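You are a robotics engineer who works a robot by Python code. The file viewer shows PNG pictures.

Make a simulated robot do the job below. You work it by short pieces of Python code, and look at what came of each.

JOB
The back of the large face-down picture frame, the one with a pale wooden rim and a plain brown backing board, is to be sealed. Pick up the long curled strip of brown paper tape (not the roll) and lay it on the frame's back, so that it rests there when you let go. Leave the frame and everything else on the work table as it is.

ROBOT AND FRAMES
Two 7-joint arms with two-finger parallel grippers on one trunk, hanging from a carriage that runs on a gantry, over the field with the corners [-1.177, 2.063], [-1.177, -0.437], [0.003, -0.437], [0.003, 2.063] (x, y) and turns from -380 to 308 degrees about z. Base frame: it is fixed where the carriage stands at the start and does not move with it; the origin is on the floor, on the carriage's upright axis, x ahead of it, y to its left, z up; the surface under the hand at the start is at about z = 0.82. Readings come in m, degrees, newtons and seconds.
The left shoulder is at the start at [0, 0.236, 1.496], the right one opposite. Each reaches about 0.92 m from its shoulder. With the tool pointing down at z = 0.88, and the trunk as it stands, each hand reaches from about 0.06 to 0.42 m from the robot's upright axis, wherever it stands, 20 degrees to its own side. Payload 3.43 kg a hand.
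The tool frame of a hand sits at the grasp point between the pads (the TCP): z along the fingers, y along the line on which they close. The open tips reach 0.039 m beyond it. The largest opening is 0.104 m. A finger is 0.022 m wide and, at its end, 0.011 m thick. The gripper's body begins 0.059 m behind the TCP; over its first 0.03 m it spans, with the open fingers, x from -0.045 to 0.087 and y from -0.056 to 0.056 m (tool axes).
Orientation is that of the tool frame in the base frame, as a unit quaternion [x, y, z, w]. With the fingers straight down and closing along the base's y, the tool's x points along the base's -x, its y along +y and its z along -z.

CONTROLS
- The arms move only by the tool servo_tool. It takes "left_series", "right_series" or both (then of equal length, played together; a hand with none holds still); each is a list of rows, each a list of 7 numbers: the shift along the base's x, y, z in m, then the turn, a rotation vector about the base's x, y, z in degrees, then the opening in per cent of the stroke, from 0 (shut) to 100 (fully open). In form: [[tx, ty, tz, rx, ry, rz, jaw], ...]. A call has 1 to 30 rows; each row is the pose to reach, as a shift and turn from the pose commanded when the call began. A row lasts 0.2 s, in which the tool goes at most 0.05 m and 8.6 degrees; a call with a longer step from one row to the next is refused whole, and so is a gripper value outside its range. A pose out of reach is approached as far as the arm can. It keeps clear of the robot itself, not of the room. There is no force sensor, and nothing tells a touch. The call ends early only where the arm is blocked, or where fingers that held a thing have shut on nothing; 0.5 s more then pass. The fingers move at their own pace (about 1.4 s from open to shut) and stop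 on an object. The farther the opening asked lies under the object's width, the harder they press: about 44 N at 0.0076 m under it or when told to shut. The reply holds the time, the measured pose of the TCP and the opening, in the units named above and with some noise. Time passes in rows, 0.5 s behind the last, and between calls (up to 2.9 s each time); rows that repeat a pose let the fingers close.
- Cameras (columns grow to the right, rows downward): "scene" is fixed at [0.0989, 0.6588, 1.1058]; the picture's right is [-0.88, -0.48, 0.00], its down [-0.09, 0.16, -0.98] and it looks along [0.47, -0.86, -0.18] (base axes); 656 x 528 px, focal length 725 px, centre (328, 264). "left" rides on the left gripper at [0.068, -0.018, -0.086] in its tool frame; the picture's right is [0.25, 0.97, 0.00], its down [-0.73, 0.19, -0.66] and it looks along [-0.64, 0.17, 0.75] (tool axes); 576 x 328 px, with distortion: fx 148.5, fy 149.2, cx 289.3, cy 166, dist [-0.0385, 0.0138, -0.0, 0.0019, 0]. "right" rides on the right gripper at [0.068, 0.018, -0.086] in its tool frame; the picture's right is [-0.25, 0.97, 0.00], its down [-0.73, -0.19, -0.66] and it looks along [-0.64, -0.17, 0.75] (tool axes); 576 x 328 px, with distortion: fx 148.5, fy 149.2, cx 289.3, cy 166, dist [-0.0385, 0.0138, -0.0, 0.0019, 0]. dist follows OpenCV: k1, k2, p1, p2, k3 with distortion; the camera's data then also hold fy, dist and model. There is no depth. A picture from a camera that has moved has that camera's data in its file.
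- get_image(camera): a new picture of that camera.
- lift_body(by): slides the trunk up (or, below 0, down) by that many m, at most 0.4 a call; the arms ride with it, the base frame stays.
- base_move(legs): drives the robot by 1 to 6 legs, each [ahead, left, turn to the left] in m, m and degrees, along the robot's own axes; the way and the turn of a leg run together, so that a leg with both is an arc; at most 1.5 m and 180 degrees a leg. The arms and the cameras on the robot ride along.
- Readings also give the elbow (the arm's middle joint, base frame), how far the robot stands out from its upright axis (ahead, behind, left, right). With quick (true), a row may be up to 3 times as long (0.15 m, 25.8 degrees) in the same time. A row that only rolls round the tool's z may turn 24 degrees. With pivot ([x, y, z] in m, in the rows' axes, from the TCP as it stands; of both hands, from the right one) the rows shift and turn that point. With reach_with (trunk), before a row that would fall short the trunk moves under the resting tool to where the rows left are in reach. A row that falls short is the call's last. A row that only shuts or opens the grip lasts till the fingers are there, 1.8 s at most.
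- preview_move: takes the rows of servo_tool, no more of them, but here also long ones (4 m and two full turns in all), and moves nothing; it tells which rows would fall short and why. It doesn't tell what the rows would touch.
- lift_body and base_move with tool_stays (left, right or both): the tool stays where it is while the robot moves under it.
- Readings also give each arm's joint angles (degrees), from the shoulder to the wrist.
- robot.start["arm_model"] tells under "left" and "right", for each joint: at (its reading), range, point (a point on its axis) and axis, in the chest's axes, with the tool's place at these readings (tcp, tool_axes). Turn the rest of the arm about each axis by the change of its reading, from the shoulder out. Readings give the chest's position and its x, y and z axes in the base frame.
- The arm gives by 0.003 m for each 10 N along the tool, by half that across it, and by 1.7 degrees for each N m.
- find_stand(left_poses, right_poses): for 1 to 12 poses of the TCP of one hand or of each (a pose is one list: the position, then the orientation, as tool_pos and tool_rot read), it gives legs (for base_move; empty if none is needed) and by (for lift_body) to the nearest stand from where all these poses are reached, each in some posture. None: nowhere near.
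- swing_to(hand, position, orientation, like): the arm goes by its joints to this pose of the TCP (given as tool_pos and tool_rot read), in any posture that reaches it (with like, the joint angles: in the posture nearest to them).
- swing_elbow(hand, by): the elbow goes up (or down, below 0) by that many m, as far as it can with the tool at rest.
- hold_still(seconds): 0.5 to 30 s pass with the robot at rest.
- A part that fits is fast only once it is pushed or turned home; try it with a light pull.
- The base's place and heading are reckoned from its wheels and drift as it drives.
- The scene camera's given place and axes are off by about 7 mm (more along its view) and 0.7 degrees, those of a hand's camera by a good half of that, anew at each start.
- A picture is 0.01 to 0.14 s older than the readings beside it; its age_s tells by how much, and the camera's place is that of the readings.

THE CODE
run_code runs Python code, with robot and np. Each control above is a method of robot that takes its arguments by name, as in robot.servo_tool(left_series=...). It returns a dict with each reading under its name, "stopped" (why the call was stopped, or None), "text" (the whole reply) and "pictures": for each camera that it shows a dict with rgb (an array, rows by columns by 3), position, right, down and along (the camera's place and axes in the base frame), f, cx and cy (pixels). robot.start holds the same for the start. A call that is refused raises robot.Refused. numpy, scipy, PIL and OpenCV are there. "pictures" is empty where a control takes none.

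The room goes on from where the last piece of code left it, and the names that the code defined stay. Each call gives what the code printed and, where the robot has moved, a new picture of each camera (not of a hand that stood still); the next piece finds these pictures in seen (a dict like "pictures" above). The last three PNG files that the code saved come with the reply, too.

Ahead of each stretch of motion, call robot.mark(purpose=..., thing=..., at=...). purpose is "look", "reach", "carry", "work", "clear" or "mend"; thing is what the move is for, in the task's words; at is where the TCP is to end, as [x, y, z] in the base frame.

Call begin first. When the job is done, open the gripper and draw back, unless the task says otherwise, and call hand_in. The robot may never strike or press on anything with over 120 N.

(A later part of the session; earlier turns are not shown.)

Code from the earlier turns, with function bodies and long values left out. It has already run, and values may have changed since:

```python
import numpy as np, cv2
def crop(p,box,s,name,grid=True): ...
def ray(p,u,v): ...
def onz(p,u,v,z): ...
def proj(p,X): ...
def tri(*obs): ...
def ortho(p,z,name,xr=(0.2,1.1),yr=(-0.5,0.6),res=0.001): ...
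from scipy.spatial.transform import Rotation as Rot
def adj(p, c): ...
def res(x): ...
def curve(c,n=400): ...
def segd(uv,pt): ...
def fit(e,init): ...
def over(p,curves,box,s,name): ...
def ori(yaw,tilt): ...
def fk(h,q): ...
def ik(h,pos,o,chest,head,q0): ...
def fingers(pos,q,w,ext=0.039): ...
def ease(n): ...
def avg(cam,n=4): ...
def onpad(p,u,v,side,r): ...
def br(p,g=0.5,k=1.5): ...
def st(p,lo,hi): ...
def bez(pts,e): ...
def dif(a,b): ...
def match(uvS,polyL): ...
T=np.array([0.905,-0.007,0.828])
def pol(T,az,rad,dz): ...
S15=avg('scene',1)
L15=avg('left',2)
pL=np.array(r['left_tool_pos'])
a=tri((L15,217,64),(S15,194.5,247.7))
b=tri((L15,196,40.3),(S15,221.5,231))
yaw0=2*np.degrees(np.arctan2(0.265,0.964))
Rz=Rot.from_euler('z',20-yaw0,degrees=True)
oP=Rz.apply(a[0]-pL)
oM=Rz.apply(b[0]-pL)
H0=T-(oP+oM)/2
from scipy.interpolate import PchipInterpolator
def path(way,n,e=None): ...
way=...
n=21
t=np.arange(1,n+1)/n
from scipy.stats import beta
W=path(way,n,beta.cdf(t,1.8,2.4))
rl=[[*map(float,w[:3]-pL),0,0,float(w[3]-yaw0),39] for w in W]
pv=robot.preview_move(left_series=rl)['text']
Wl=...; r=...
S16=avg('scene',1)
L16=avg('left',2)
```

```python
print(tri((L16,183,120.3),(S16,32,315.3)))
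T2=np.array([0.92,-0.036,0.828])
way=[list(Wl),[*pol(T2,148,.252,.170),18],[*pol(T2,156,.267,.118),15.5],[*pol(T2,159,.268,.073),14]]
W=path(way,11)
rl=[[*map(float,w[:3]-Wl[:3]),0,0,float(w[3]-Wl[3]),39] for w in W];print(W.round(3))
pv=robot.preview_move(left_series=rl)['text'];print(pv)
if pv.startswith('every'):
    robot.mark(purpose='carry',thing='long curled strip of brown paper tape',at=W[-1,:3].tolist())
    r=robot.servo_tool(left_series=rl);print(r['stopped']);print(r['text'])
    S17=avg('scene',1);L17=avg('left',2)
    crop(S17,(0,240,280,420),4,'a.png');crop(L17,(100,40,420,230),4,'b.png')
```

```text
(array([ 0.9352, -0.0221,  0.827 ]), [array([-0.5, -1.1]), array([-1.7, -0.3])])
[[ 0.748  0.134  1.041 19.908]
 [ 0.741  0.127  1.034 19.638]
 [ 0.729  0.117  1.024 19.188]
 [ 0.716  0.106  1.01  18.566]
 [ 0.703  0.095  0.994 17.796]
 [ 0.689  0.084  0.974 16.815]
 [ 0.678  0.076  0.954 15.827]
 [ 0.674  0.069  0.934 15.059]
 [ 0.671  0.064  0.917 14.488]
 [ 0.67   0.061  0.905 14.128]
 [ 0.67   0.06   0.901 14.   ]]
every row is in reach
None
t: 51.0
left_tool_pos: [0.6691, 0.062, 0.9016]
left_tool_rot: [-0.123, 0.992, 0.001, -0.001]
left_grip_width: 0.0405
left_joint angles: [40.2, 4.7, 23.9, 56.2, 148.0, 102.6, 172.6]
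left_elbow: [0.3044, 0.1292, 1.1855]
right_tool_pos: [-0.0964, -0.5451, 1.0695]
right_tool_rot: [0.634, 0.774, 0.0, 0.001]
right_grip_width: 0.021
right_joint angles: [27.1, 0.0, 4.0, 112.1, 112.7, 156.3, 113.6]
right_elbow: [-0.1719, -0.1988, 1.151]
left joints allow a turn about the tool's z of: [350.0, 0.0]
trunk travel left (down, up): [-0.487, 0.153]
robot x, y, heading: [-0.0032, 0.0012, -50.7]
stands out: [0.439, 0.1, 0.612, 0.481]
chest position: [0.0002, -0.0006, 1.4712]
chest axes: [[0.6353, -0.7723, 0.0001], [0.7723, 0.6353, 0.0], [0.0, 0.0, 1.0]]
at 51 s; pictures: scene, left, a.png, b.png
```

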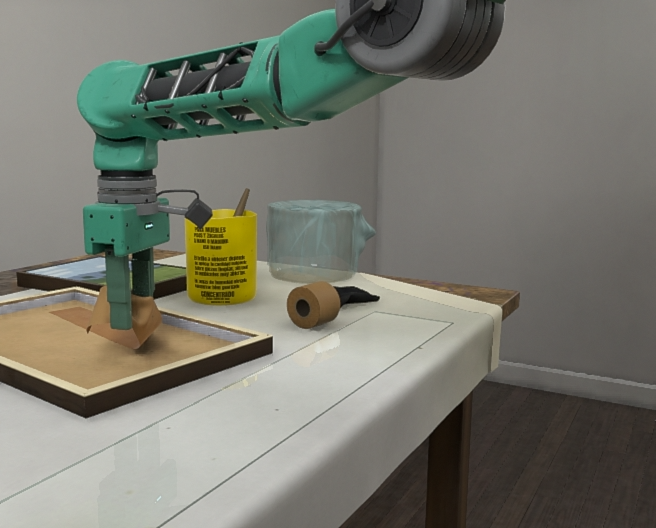

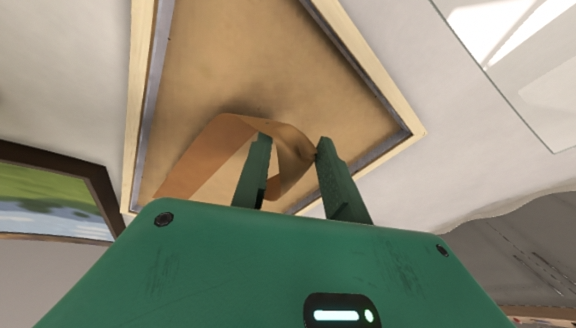

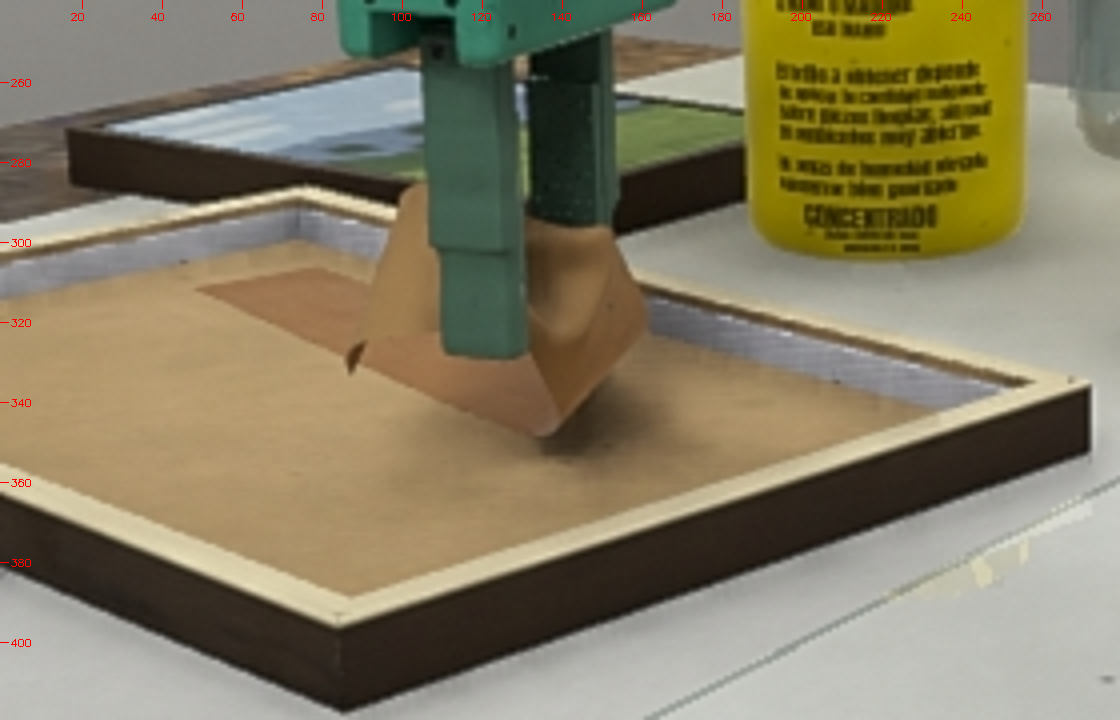

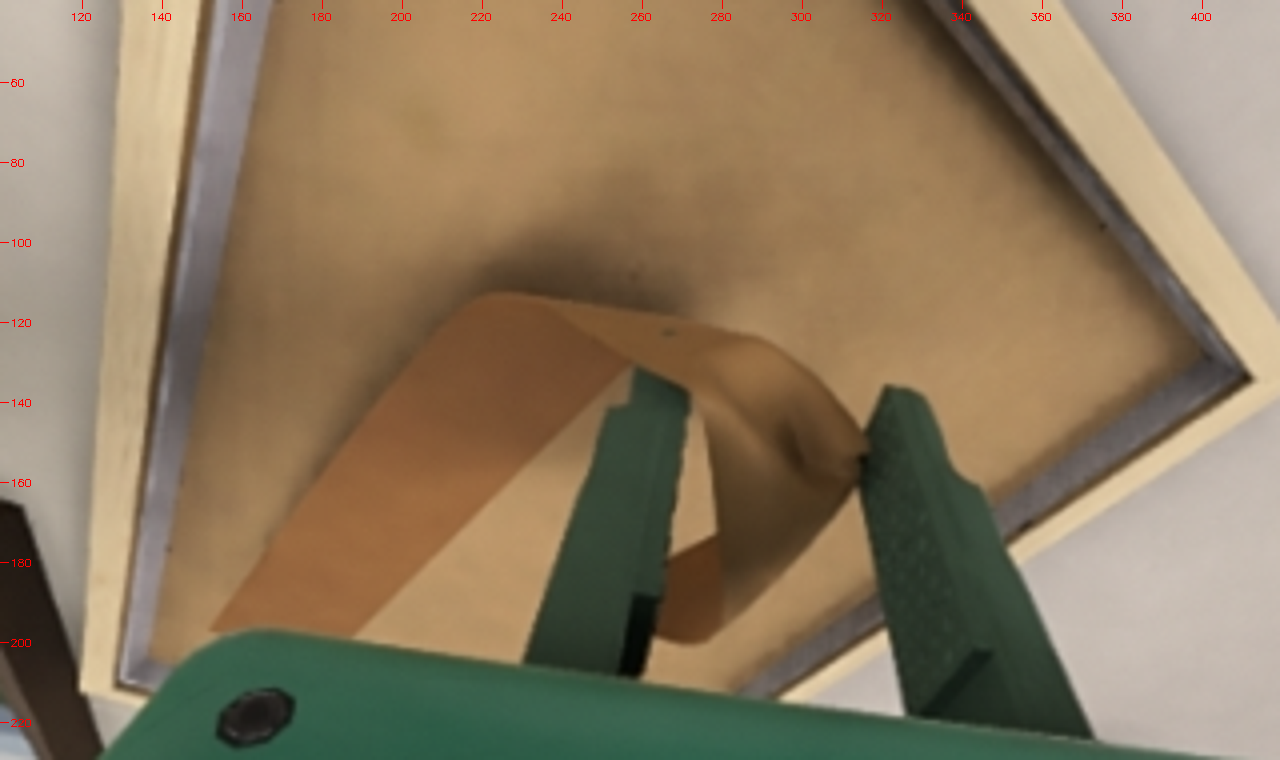

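```python
robot.mark(purpose='clear',thing='long curled strip of brown paper tape',at=[0.60,0.065,1.07])
r=robot.servo_tool(left_series=[[0,0,0,0,0,0,85]]);print(r['stopped'],r['left_tool_pos'],r['left_grip_width'])
S18=avg('scene',1);L18=avg('left',2)
crop(S18,(0,240,280,420),4,'a.png');crop(L18,(100,40,420,230),4,'b.png')
```

```text
None [0.6692, 0.0619, 0.9015] 0.0881
at 52 s; pictures: scene, left, a.png, b.png
```

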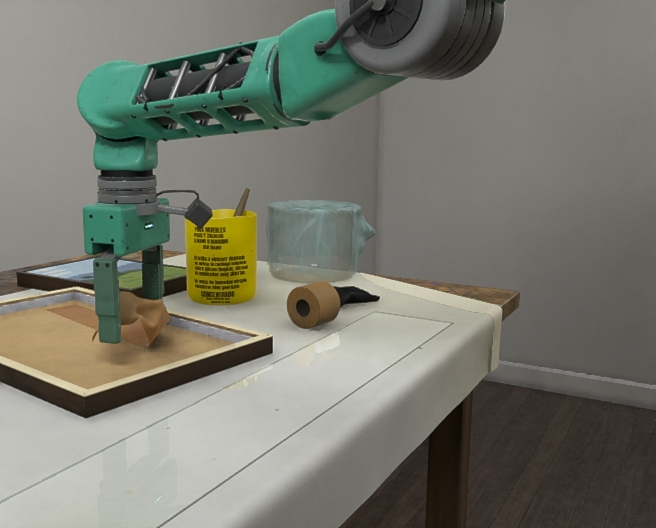

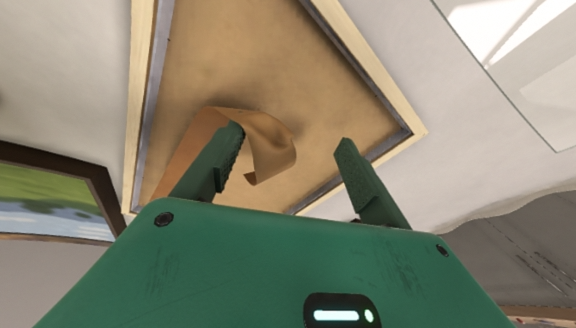

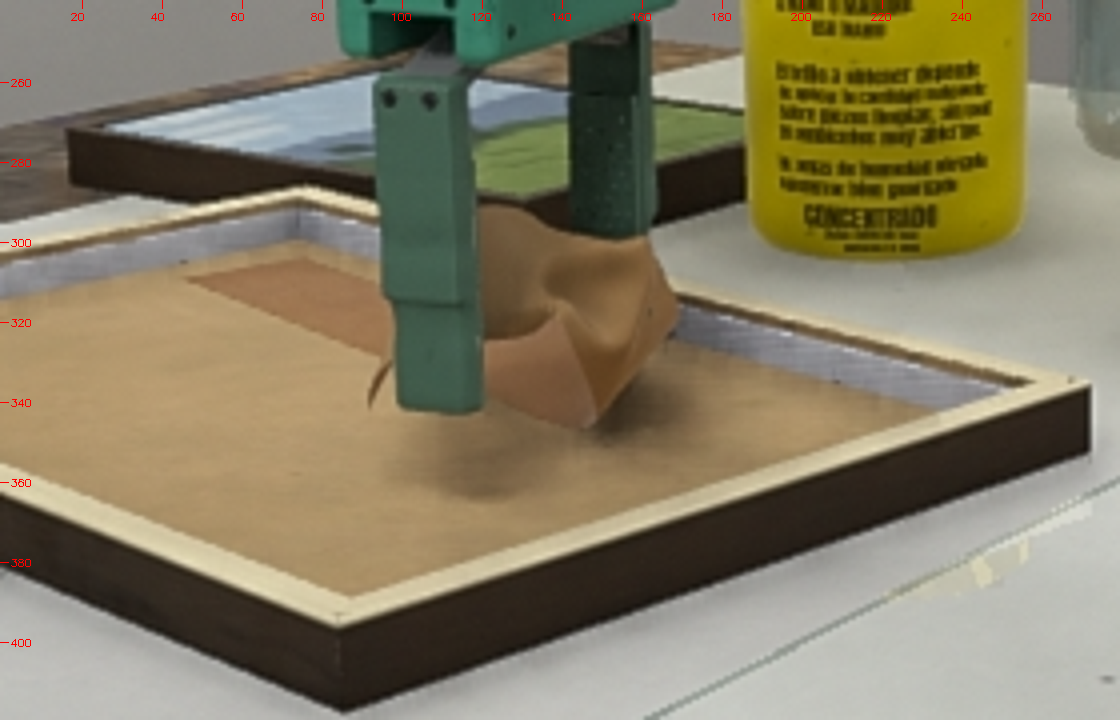

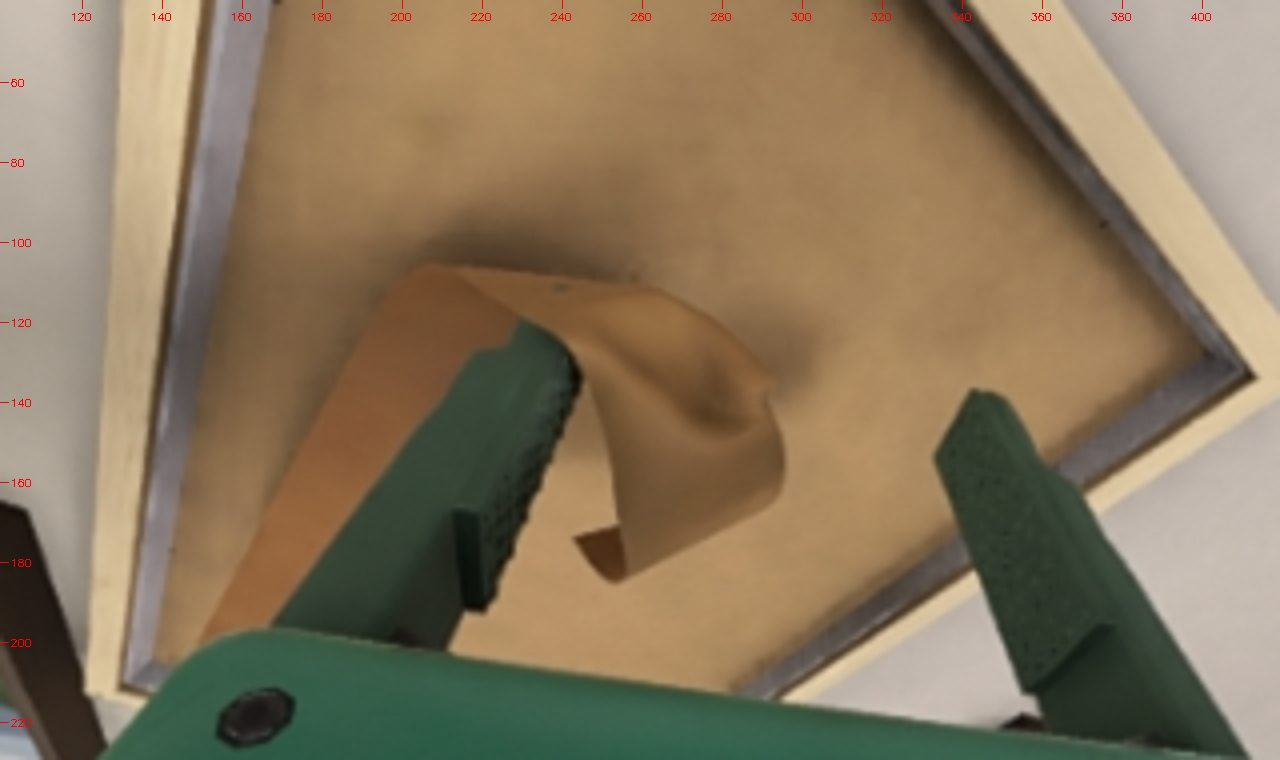

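```python
L18=avg('left',8)
crop(br(L18,.7,1.3),(200,95,300,190),10,'a.png');crop(br(S18,.7,1.2),(110,270,190,355),11,'b.png')
print(tri((L18,243,129),(S18,161,298.5)),onpad(L18,243,129,-1,r),onpad(S18,161,298.5,-1,r))
print(onz(S18,46,309.5,.828).round(3),onz(S18,76,303.5,.828).round(3),onz(S17,48,311.7,.828).round(3),onz(S17,79,306,.828).round(3))
```

```text
(array([0.6646, 0.0173, 0.8956]), [array([-0.9, -5.2]), array([-2.7, -1.2])]) [ 0.0037 -0.044   0.019 ] [ 0.0176 -0.0441  0.0075]
[ 0.938 -0.052  0.828] [ 0.929 -0.1    0.828] [ 0.926 -0.045  0.828] [ 0.913 -0.092  0.828]
at 52 s; pictures: a.png, b.png
```

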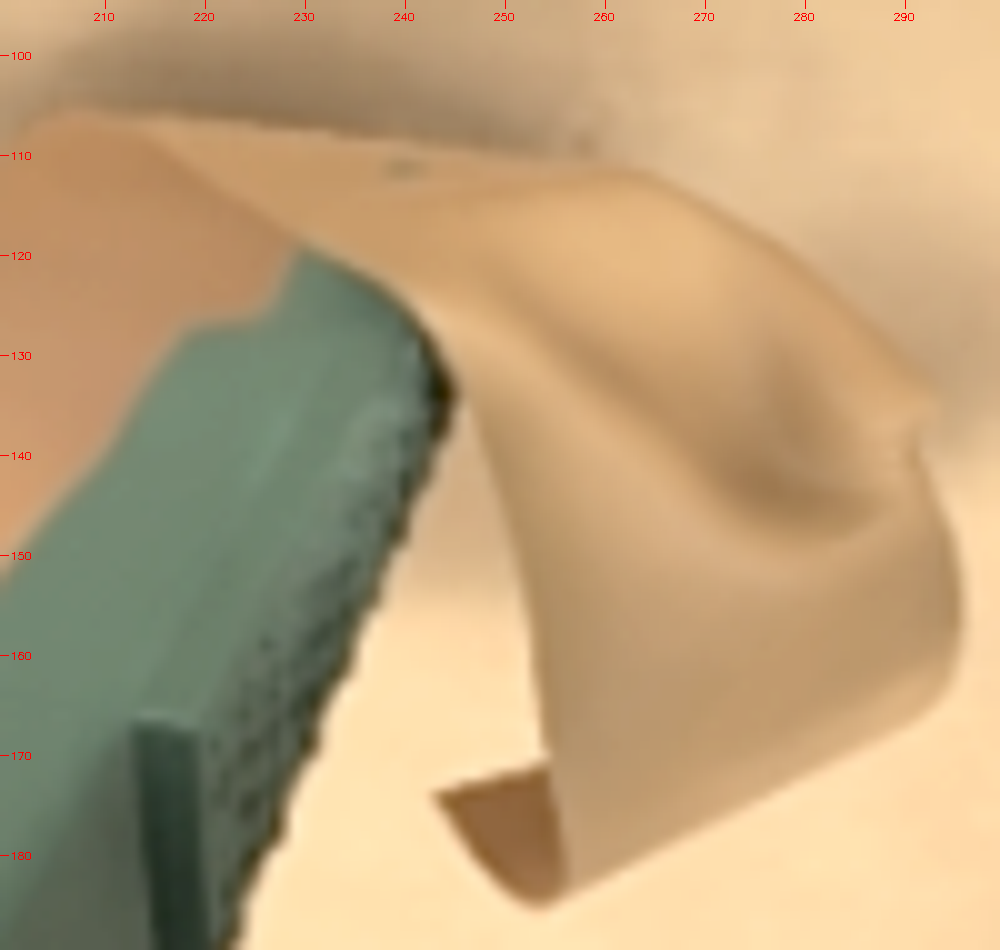

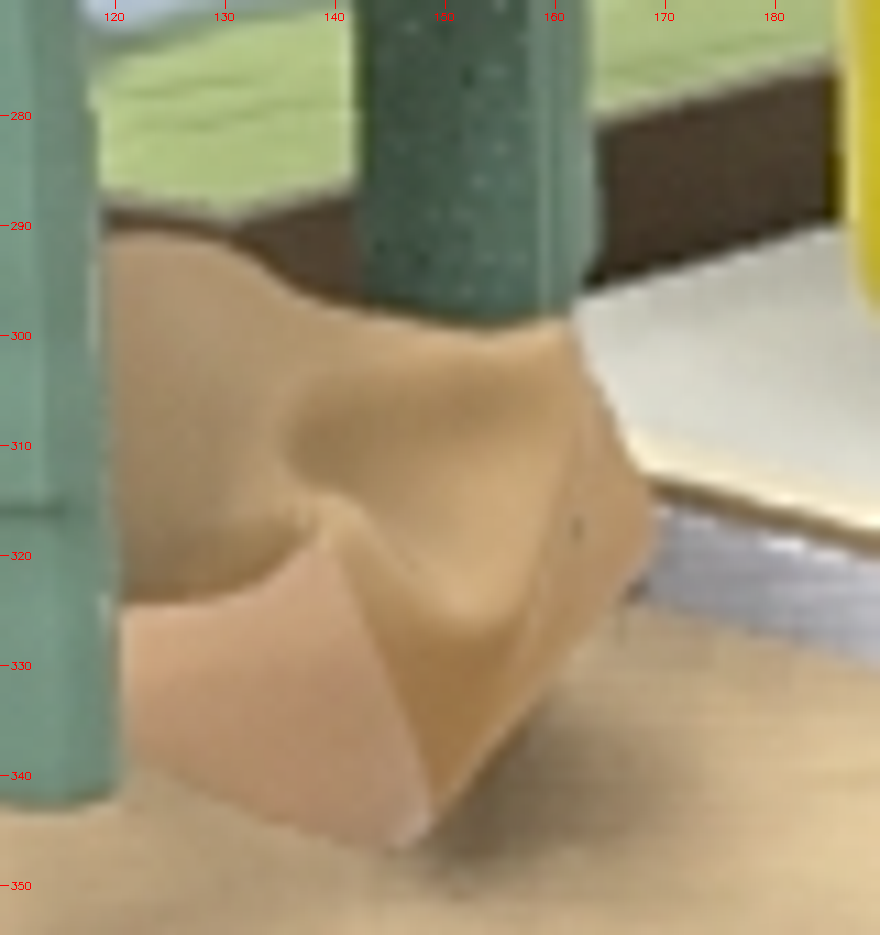

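```python
pl=bez([[0,0,0],[0.012,0.002,.015],[0.008,0.002,.06]],ease(6))
rl=[[*map(float,p),0,0,0,85] for p in pl]
print(robot.preview_move(left_series=rl)['text'])
r=robot.servo_tool(left_series=rl);print(r['stopped'],r['left_tool_pos'],r['left_grip_width'])
S19=avg('scene',1);L19=avg('left',2)
crop(S19,(0,200,280,420),4,'a.png');crop(L19,(100,40,420,230),4,'b.png')
```

```text
every row is in reach
None [0.6767, 0.0636, 0.9615] 0.0881
at 54 s; pictures: scene, left, a.png, b.png
```

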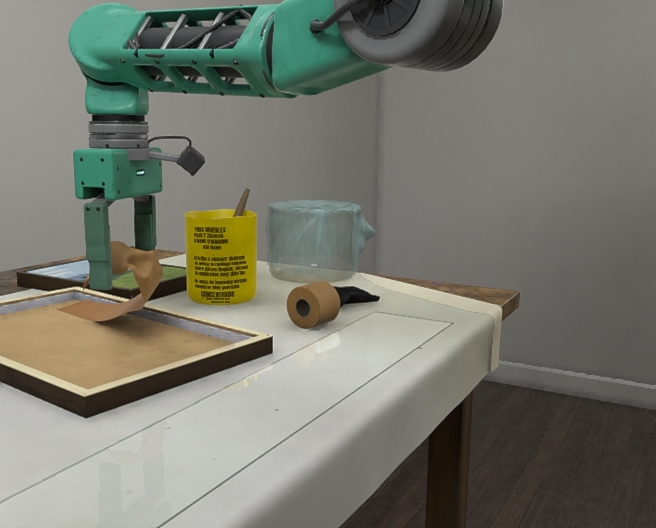

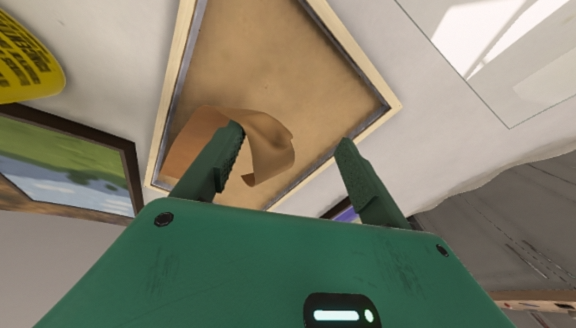

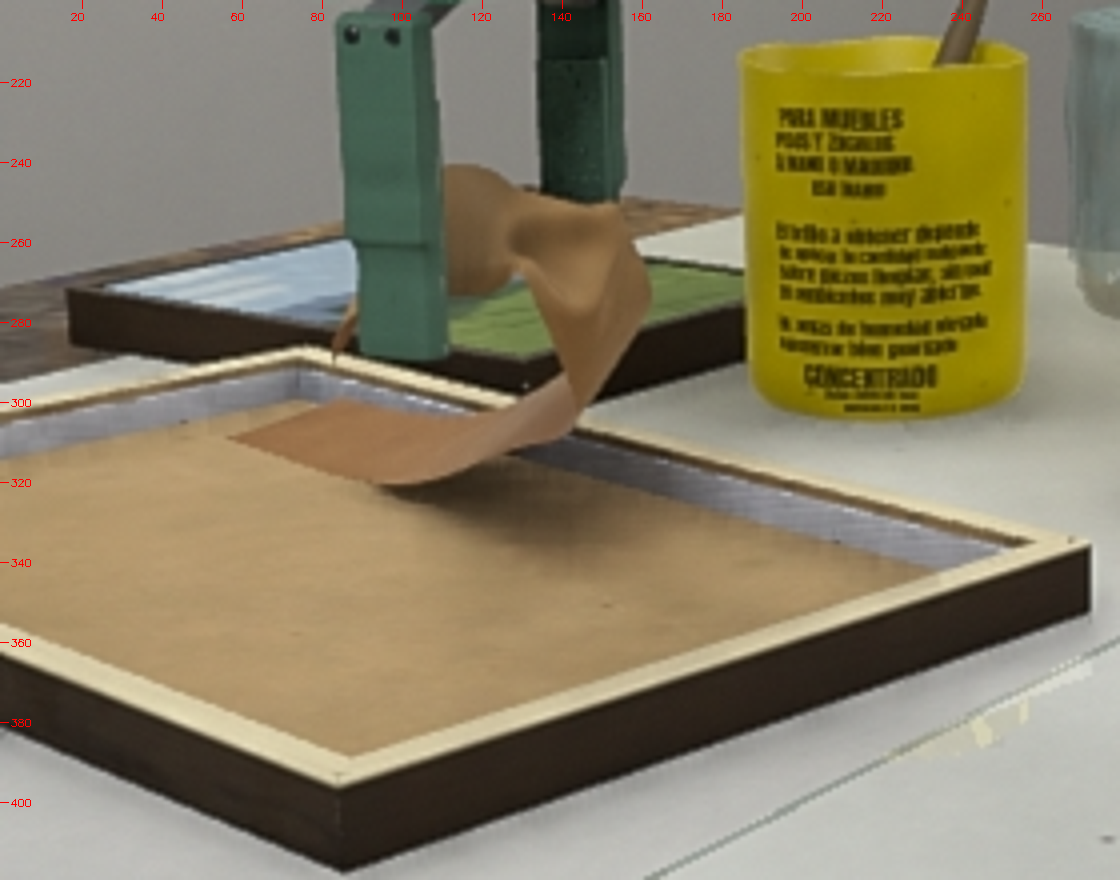

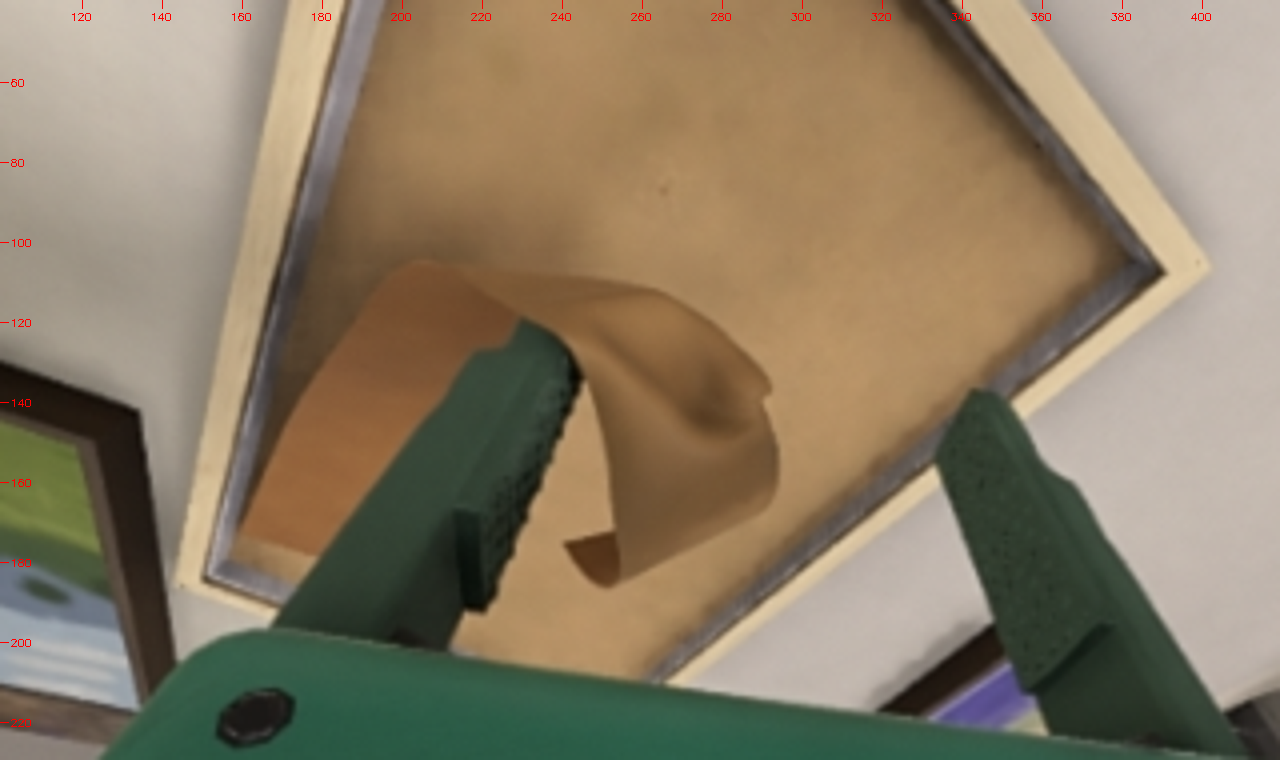

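```python
pL=np.array(r['left_tool_pos']);oL=Rot.from_quat(r['left_tool_rot'])
for n,a,b in[('kink',(292.5,136),(127.5,264)),('bond',(238,123),(153,251)),('bendM',(205,105),(162.5,273))]:
    X,e=tri((L19,*a),(S19,*b));print(n,X,e,oL.inv().apply(X-pL).round(4))
tg=np.array([0.655,0.085,0.879])
e=ease(9)
pl=bez([pL,[0.655,0.085,0.935],tg],e)-pL
rl=[[*map(float,p),0,0,float(-3*s),85] for p,s in zip(pl,e)]
pv=robot.preview_move(left_series=rl)['text'];print(pv)
if pv.startswith('every'):
    robot.mark(purpose='mend',thing='tape strip clinging to a finger',at=tg.tolist())
    r=robot.servo_tool(left_series=rl);print(r['stopped'],r['left_tool_pos'],r['left_tool_rot'],r['left_joint angles'])
    S20=avg('scene',1);L20=avg('left',2)
    crop(S20,(0,240,280,420),4,'a.png');crop(br(L20,.7,1.2),(130,60,380,230),5,'b.png')
```

```text
kink [0.6707 0.0584 0.9412] [array([0.2, 1.5]), array([1. , 0.5])] [ 0.0071 -0.0037  0.0203]
bond [0.6734 0.0154 0.9504] [array([-0.3, -1.2]), array([-0.7, -0.3])] [ 0.0147 -0.046   0.011 ]
bendM [ 0.6902 -0.019   0.916 ] [array([-0.6, -1.5]), array([-1. , -0.2])] [ 0.0066 -0.0835  0.0453]
every row is in reach
None [0.6553, 0.0833, 0.8782] [-0.098, 0.995, 0.003, 0.0] [42.5, 2.7, 22.4, 57.3, 149.4, 99.0, 169.0]
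at 56 s; pictures: scene, left, a.png, b.png
```

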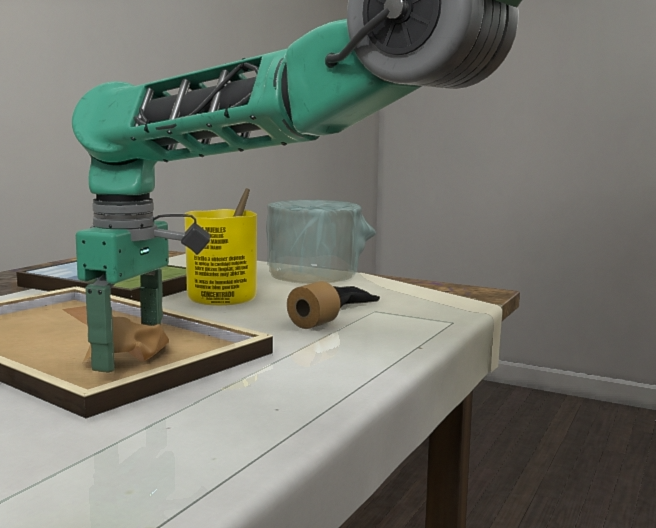

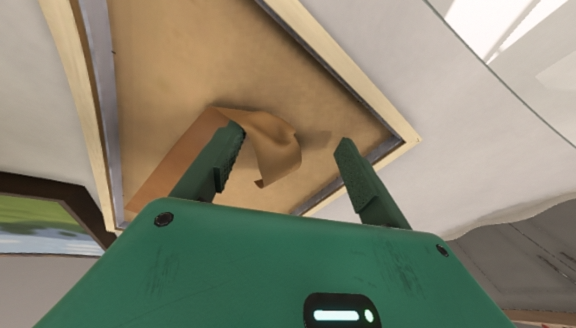

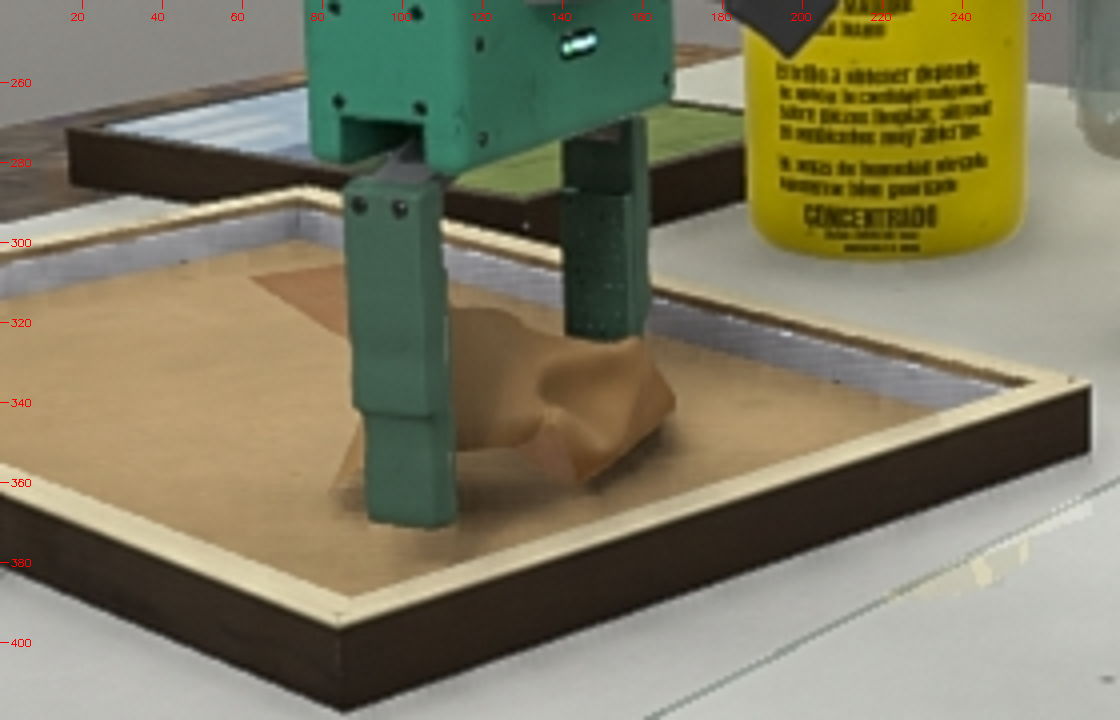

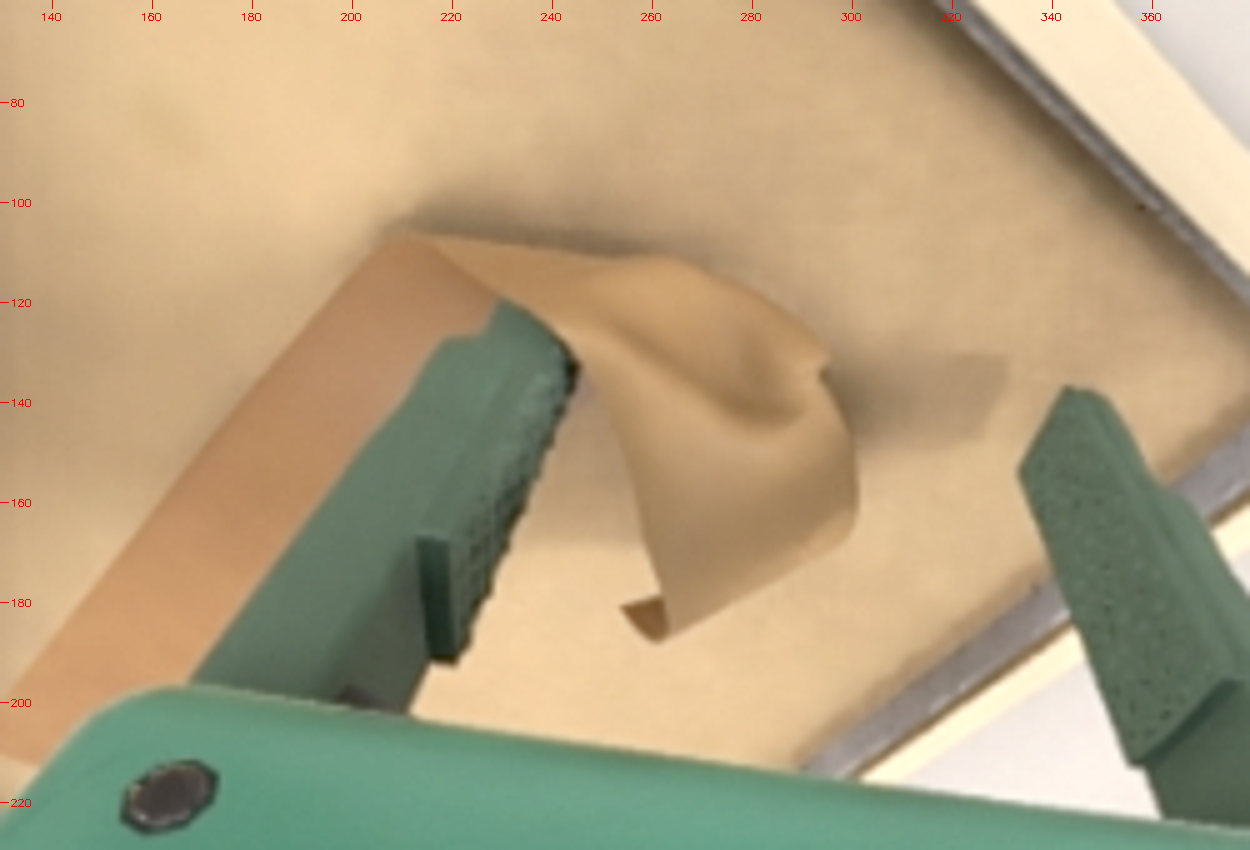

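```python
ortho(L20,0.829,'a.png',xr=(0.54,1.04),yr=(-0.18,0.22),res=0.0005)
print(onz(S20,62,308.5,.828).round(3),onz(S20,82,363,.828).round(3))
qL=np.array(r['left_joint angles']);qR=np.array(r['right_joint angles'])
pin=np.array([0.775,-0.035,0.829])
def ori3(az,tilt,roll): return ori(az,tilt)*Rot.from_euler('z',roll,degrees=True)
for hd,by,cz in[(-5,0,1.22),(-5,.05,1.22),(-10,.05,1.22),(0,-.02,1.22)]:
    ch=[0,by,cz];print(hd,by,cz)
    for pos,yaw in[([.645,.085,.89],-15),([.62,.1,1.0],-15)]:
        q,e=ik('left',np.array(pos),ori(yaw,0),ch,hd,np.array([-10,40,0,50,135,125,160.]));print('  L',q.round(0),round(e,1))
    for az,tilt,roll in[(20,45,0),(20,45,-45),(20,45,-90),(20,55,0),(20,55,-90)]:
        o=ori3(az,tilt,roll);q,e=ik('right',pin-.024*o.apply([0,0,1]),o,ch,hd,np.array([-10,40,0,50,150,100,140.]));print('  R',az,tilt,roll,q.round(0),round(e,1),o.apply([1,0,0]).round(2))
```

```text
[ 0.923 -0.068  0.828] [0.713 0.093 0.828]
-5 0 1.22
  L [ -9.  45.  11.  49. 131. 132. 130.] 0.0
  L [ -8.  32.  56.  22. 123. 144. 121.] 0.0
  R 20 45 0 [-20.  57. -13.  45. 164.  53. 164.] 16.5 [-0.66 -0.24 -0.71]
  R 20 45 -45 [-20.  57. -13.  45. 164.  53. 119.] 16.5 [-0.23 -0.84 -0.5 ]
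  R 20 45 -90 [-20.  57. -13.  45. 164.  53.  74.] 16.5 [ 0.34 -0.94 -0.  ]
  R 20 55 0 [-20.  49. -13.  53. 164.  42. 171.] 21.8 [-0.54 -0.2  -0.82]
  R 20 55 -90 [-20.  50. -13.  53. 164.  42.  81.] 21.8 [ 0.34 -0.94 -0.  ]
-5 0.05 1.22
  L [-13.  52.   3.  48. 133. 129. 136.] 0.0
  L [-12.  37.  50.  24. 124. 143. 126.] 0.0
  R 20 45 0 [-16.  54. -13.  51. 164.  57. 159.] 22.0 [-0.66 -0.24 -0.71]
  R 20 45 -45 [-16.  54. -13.  51. 164.  57. 114.] 22.0 [-0.23 -0.84 -0.5 ]
  R 20 45 -90 [-16.  54. -13.  51. 164.  57.  69.] 22.0 [ 0.34 -0.94 -0.  ]
  R 20 55 0 [-17.  47. -13.  59. 164.  45. 167.] 29.5 [-0.54 -0.2  -0.82]
  R 20 55 -90 [-17.  47. -13.  59. 164.  45.  77.] 29.6 [ 0.34 -0.94 -0.  ]
-10 0.05 1.22
  L [ -8.  42.  13.  50. 130. 134. 133.] 0.0
  L [ -7.  30.  59.  22. 123. 144. 125.] 0.0
  R 20 45 0 [-21.  60. -13.  40. 164.  51. 162.] 25.9 [-0.66 -0.24 -0.71]
  R 20 45 -45 [-21.  60. -13.  40. 164.  51. 117.] 25.9 [-0.23 -0.84 -0.5 ]
  R 20 45 -90 [-21.  60. -13.  40. 164.  51.  72.] 25.9 [ 0.34 -0.94 -0.  ]
  R 20 55 0 [-21.  52. -13.  49. 164.  40. 169.] 31.8 [-0.54 -0.2  -0.82]
  R 20 55 -90 [-21.  52. -13.  49. 164.  40.  79.] 31.8 [ 0.34 -0.94 -0.  ]
0 -0.02 1.22
  L [-11.  52.   4.  47. 134. 128. 131.] 0.0
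  L [-11.  38.  48.  23. 124. 142. 120.] 0.0
  R 20 45 0 [-16.  52. -13.  53. 164.  56. 163.] 10.8 [-0.66 -0.24 -0.71]
  R 20 45 -45 [-16.  52. -13.  53. 164.  56. 118.] 10.8 [-0.23 -0.84 -0.5 ]
  R 20 45 -90 [-16.  52. -13.  53. 164.  56.  73.] 10.8 [ 0.34 -0.94 -0.  ]
  R 20 55 0 [-17.  45. -13.  60. 164.  44. 170.] 16.6 [-0.54 -0.2  -0.82]
  R 20 55 -90 [-17.  45. -13.  60. 164.  44.  80.] 16.6 [ 0.34 -0.94 -0.  ]
at 56 s; pictures: a.png
```

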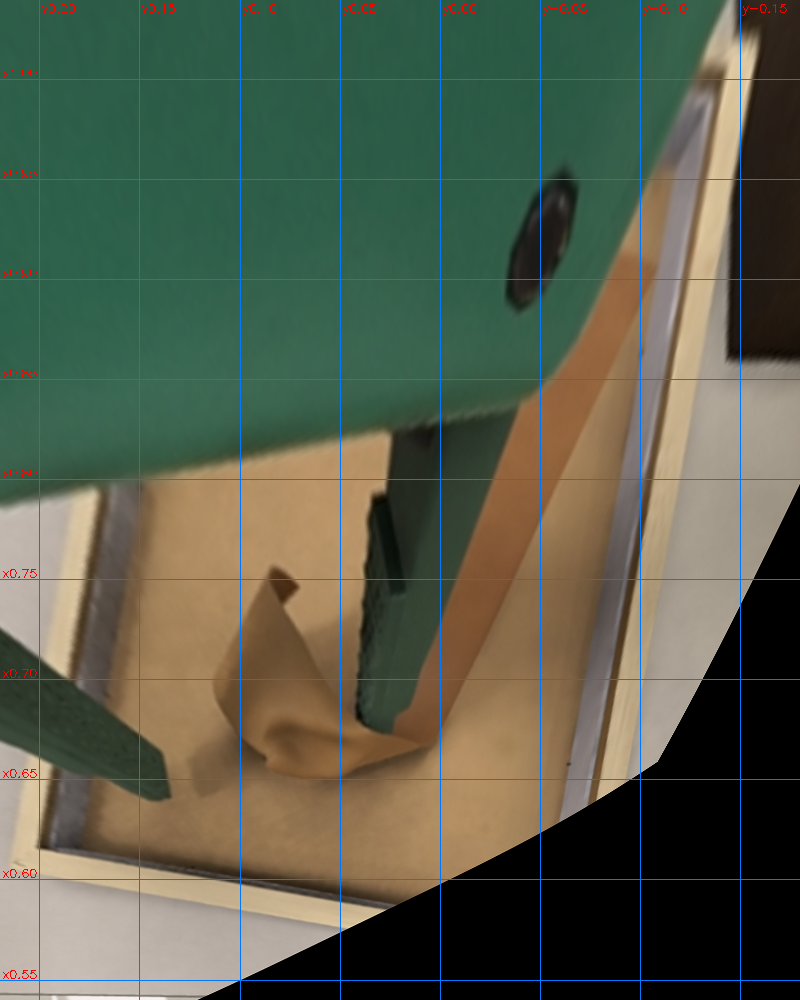

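```python
e=ease(9)
rl=[[0,0,0,0,0,float(-45*s),85] for s in e]
piv=[-0.003,-0.0465,-0.01]
robot.mark(purpose='mend',thing='tape strip clinging to a finger',at=[0.687,0.068,0.879])
r=robot.servo_tool(left_series=rl,pivot=piv);print(r['stopped'],r['left_tool_pos'],r['left_tool_rot'],r['left_joint angles'])
S21=avg('scene',1);L21=avg('left',3)
crop(S21,(0,240,280,420),4,'a.png');crop(br(L21,.7,1.2),(130,60,380,230),5,'b.png')
```

```text
None [0.6873, 0.068, 0.8778] [0.291, 0.957, 0.002, 0.001] [41.3, 11.1, 20.8, 48.0, 150.9, 95.5, 126.6]
at 59 s; pictures: scene, left, a.png, b.png
```

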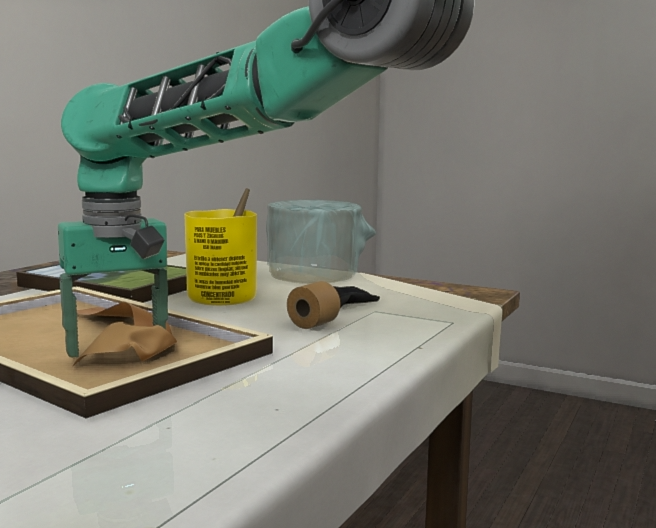

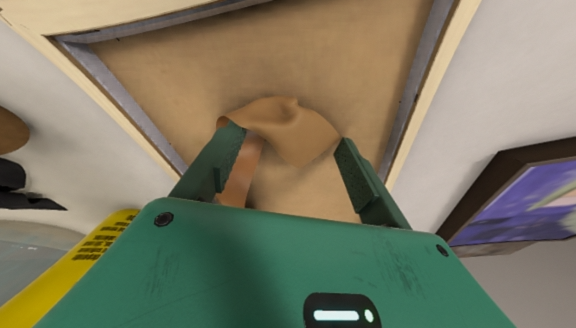

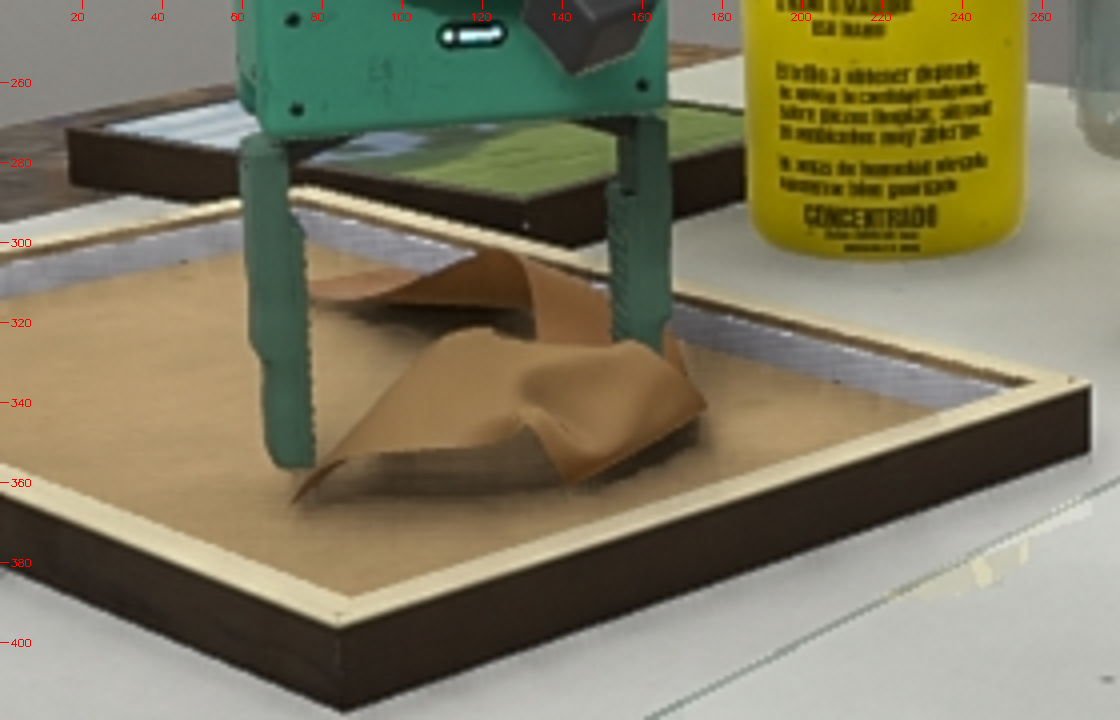

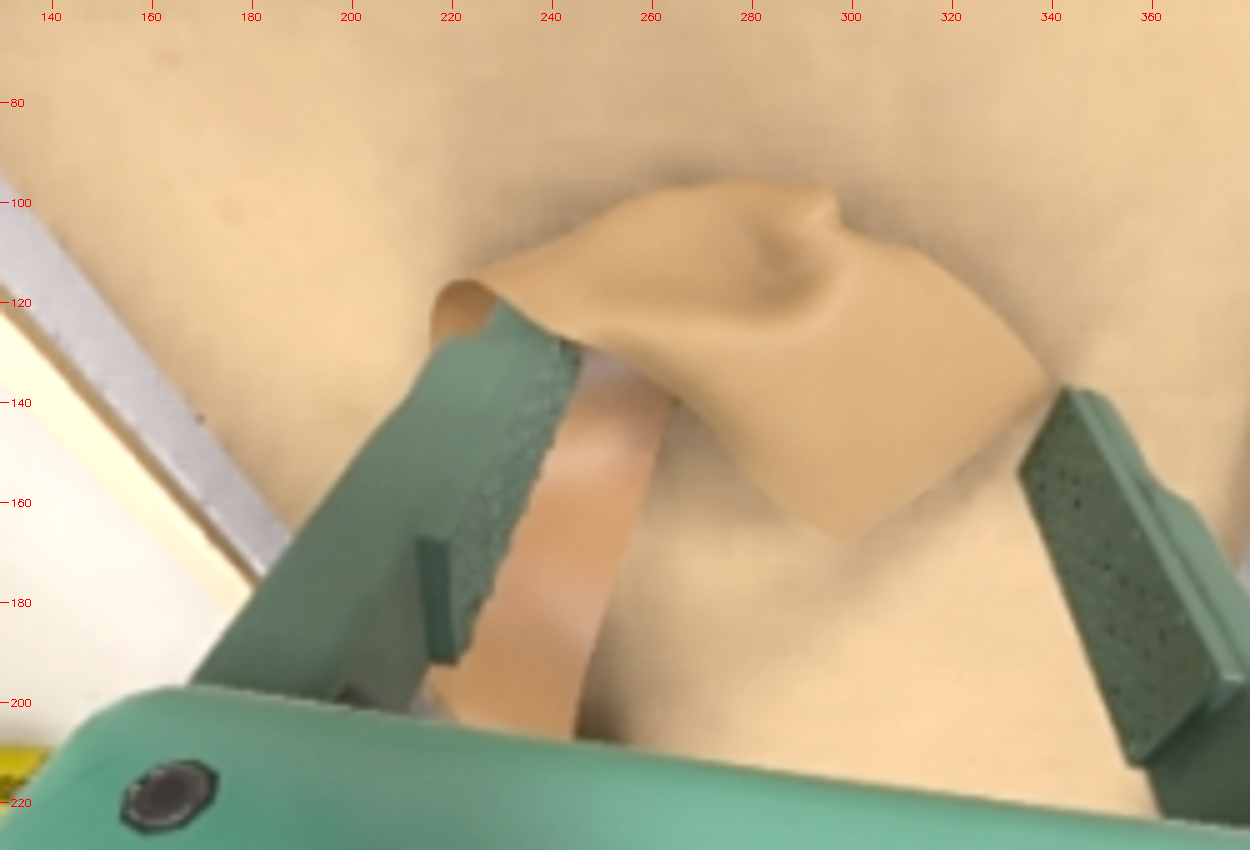

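```python
L21=avg('left',8);S21=avg('scene',2)
def lc(p,box):
    a=p['rgb'][box[1]:box[3],box[0]:box[2]].reshape(-1,3).astype(float);a=a[a[:,0]>a[:,1]]
    lo,hi=np.percentile(a,1,0),np.percentile(a,99.8,0);q=dict(p);q['rgb']=np.clip((p['rgb']-lo)/(hi-lo)*230+15,0,255).astype(np.uint8);return q
b=(205,80,365,190);crop(lc(L21,b),b,8,'a.png');b=(55,295,185,375);crop(lc(S21,b),b,10,'b.png')
```

```text
at 59 s; pictures: a.png, b.png
```

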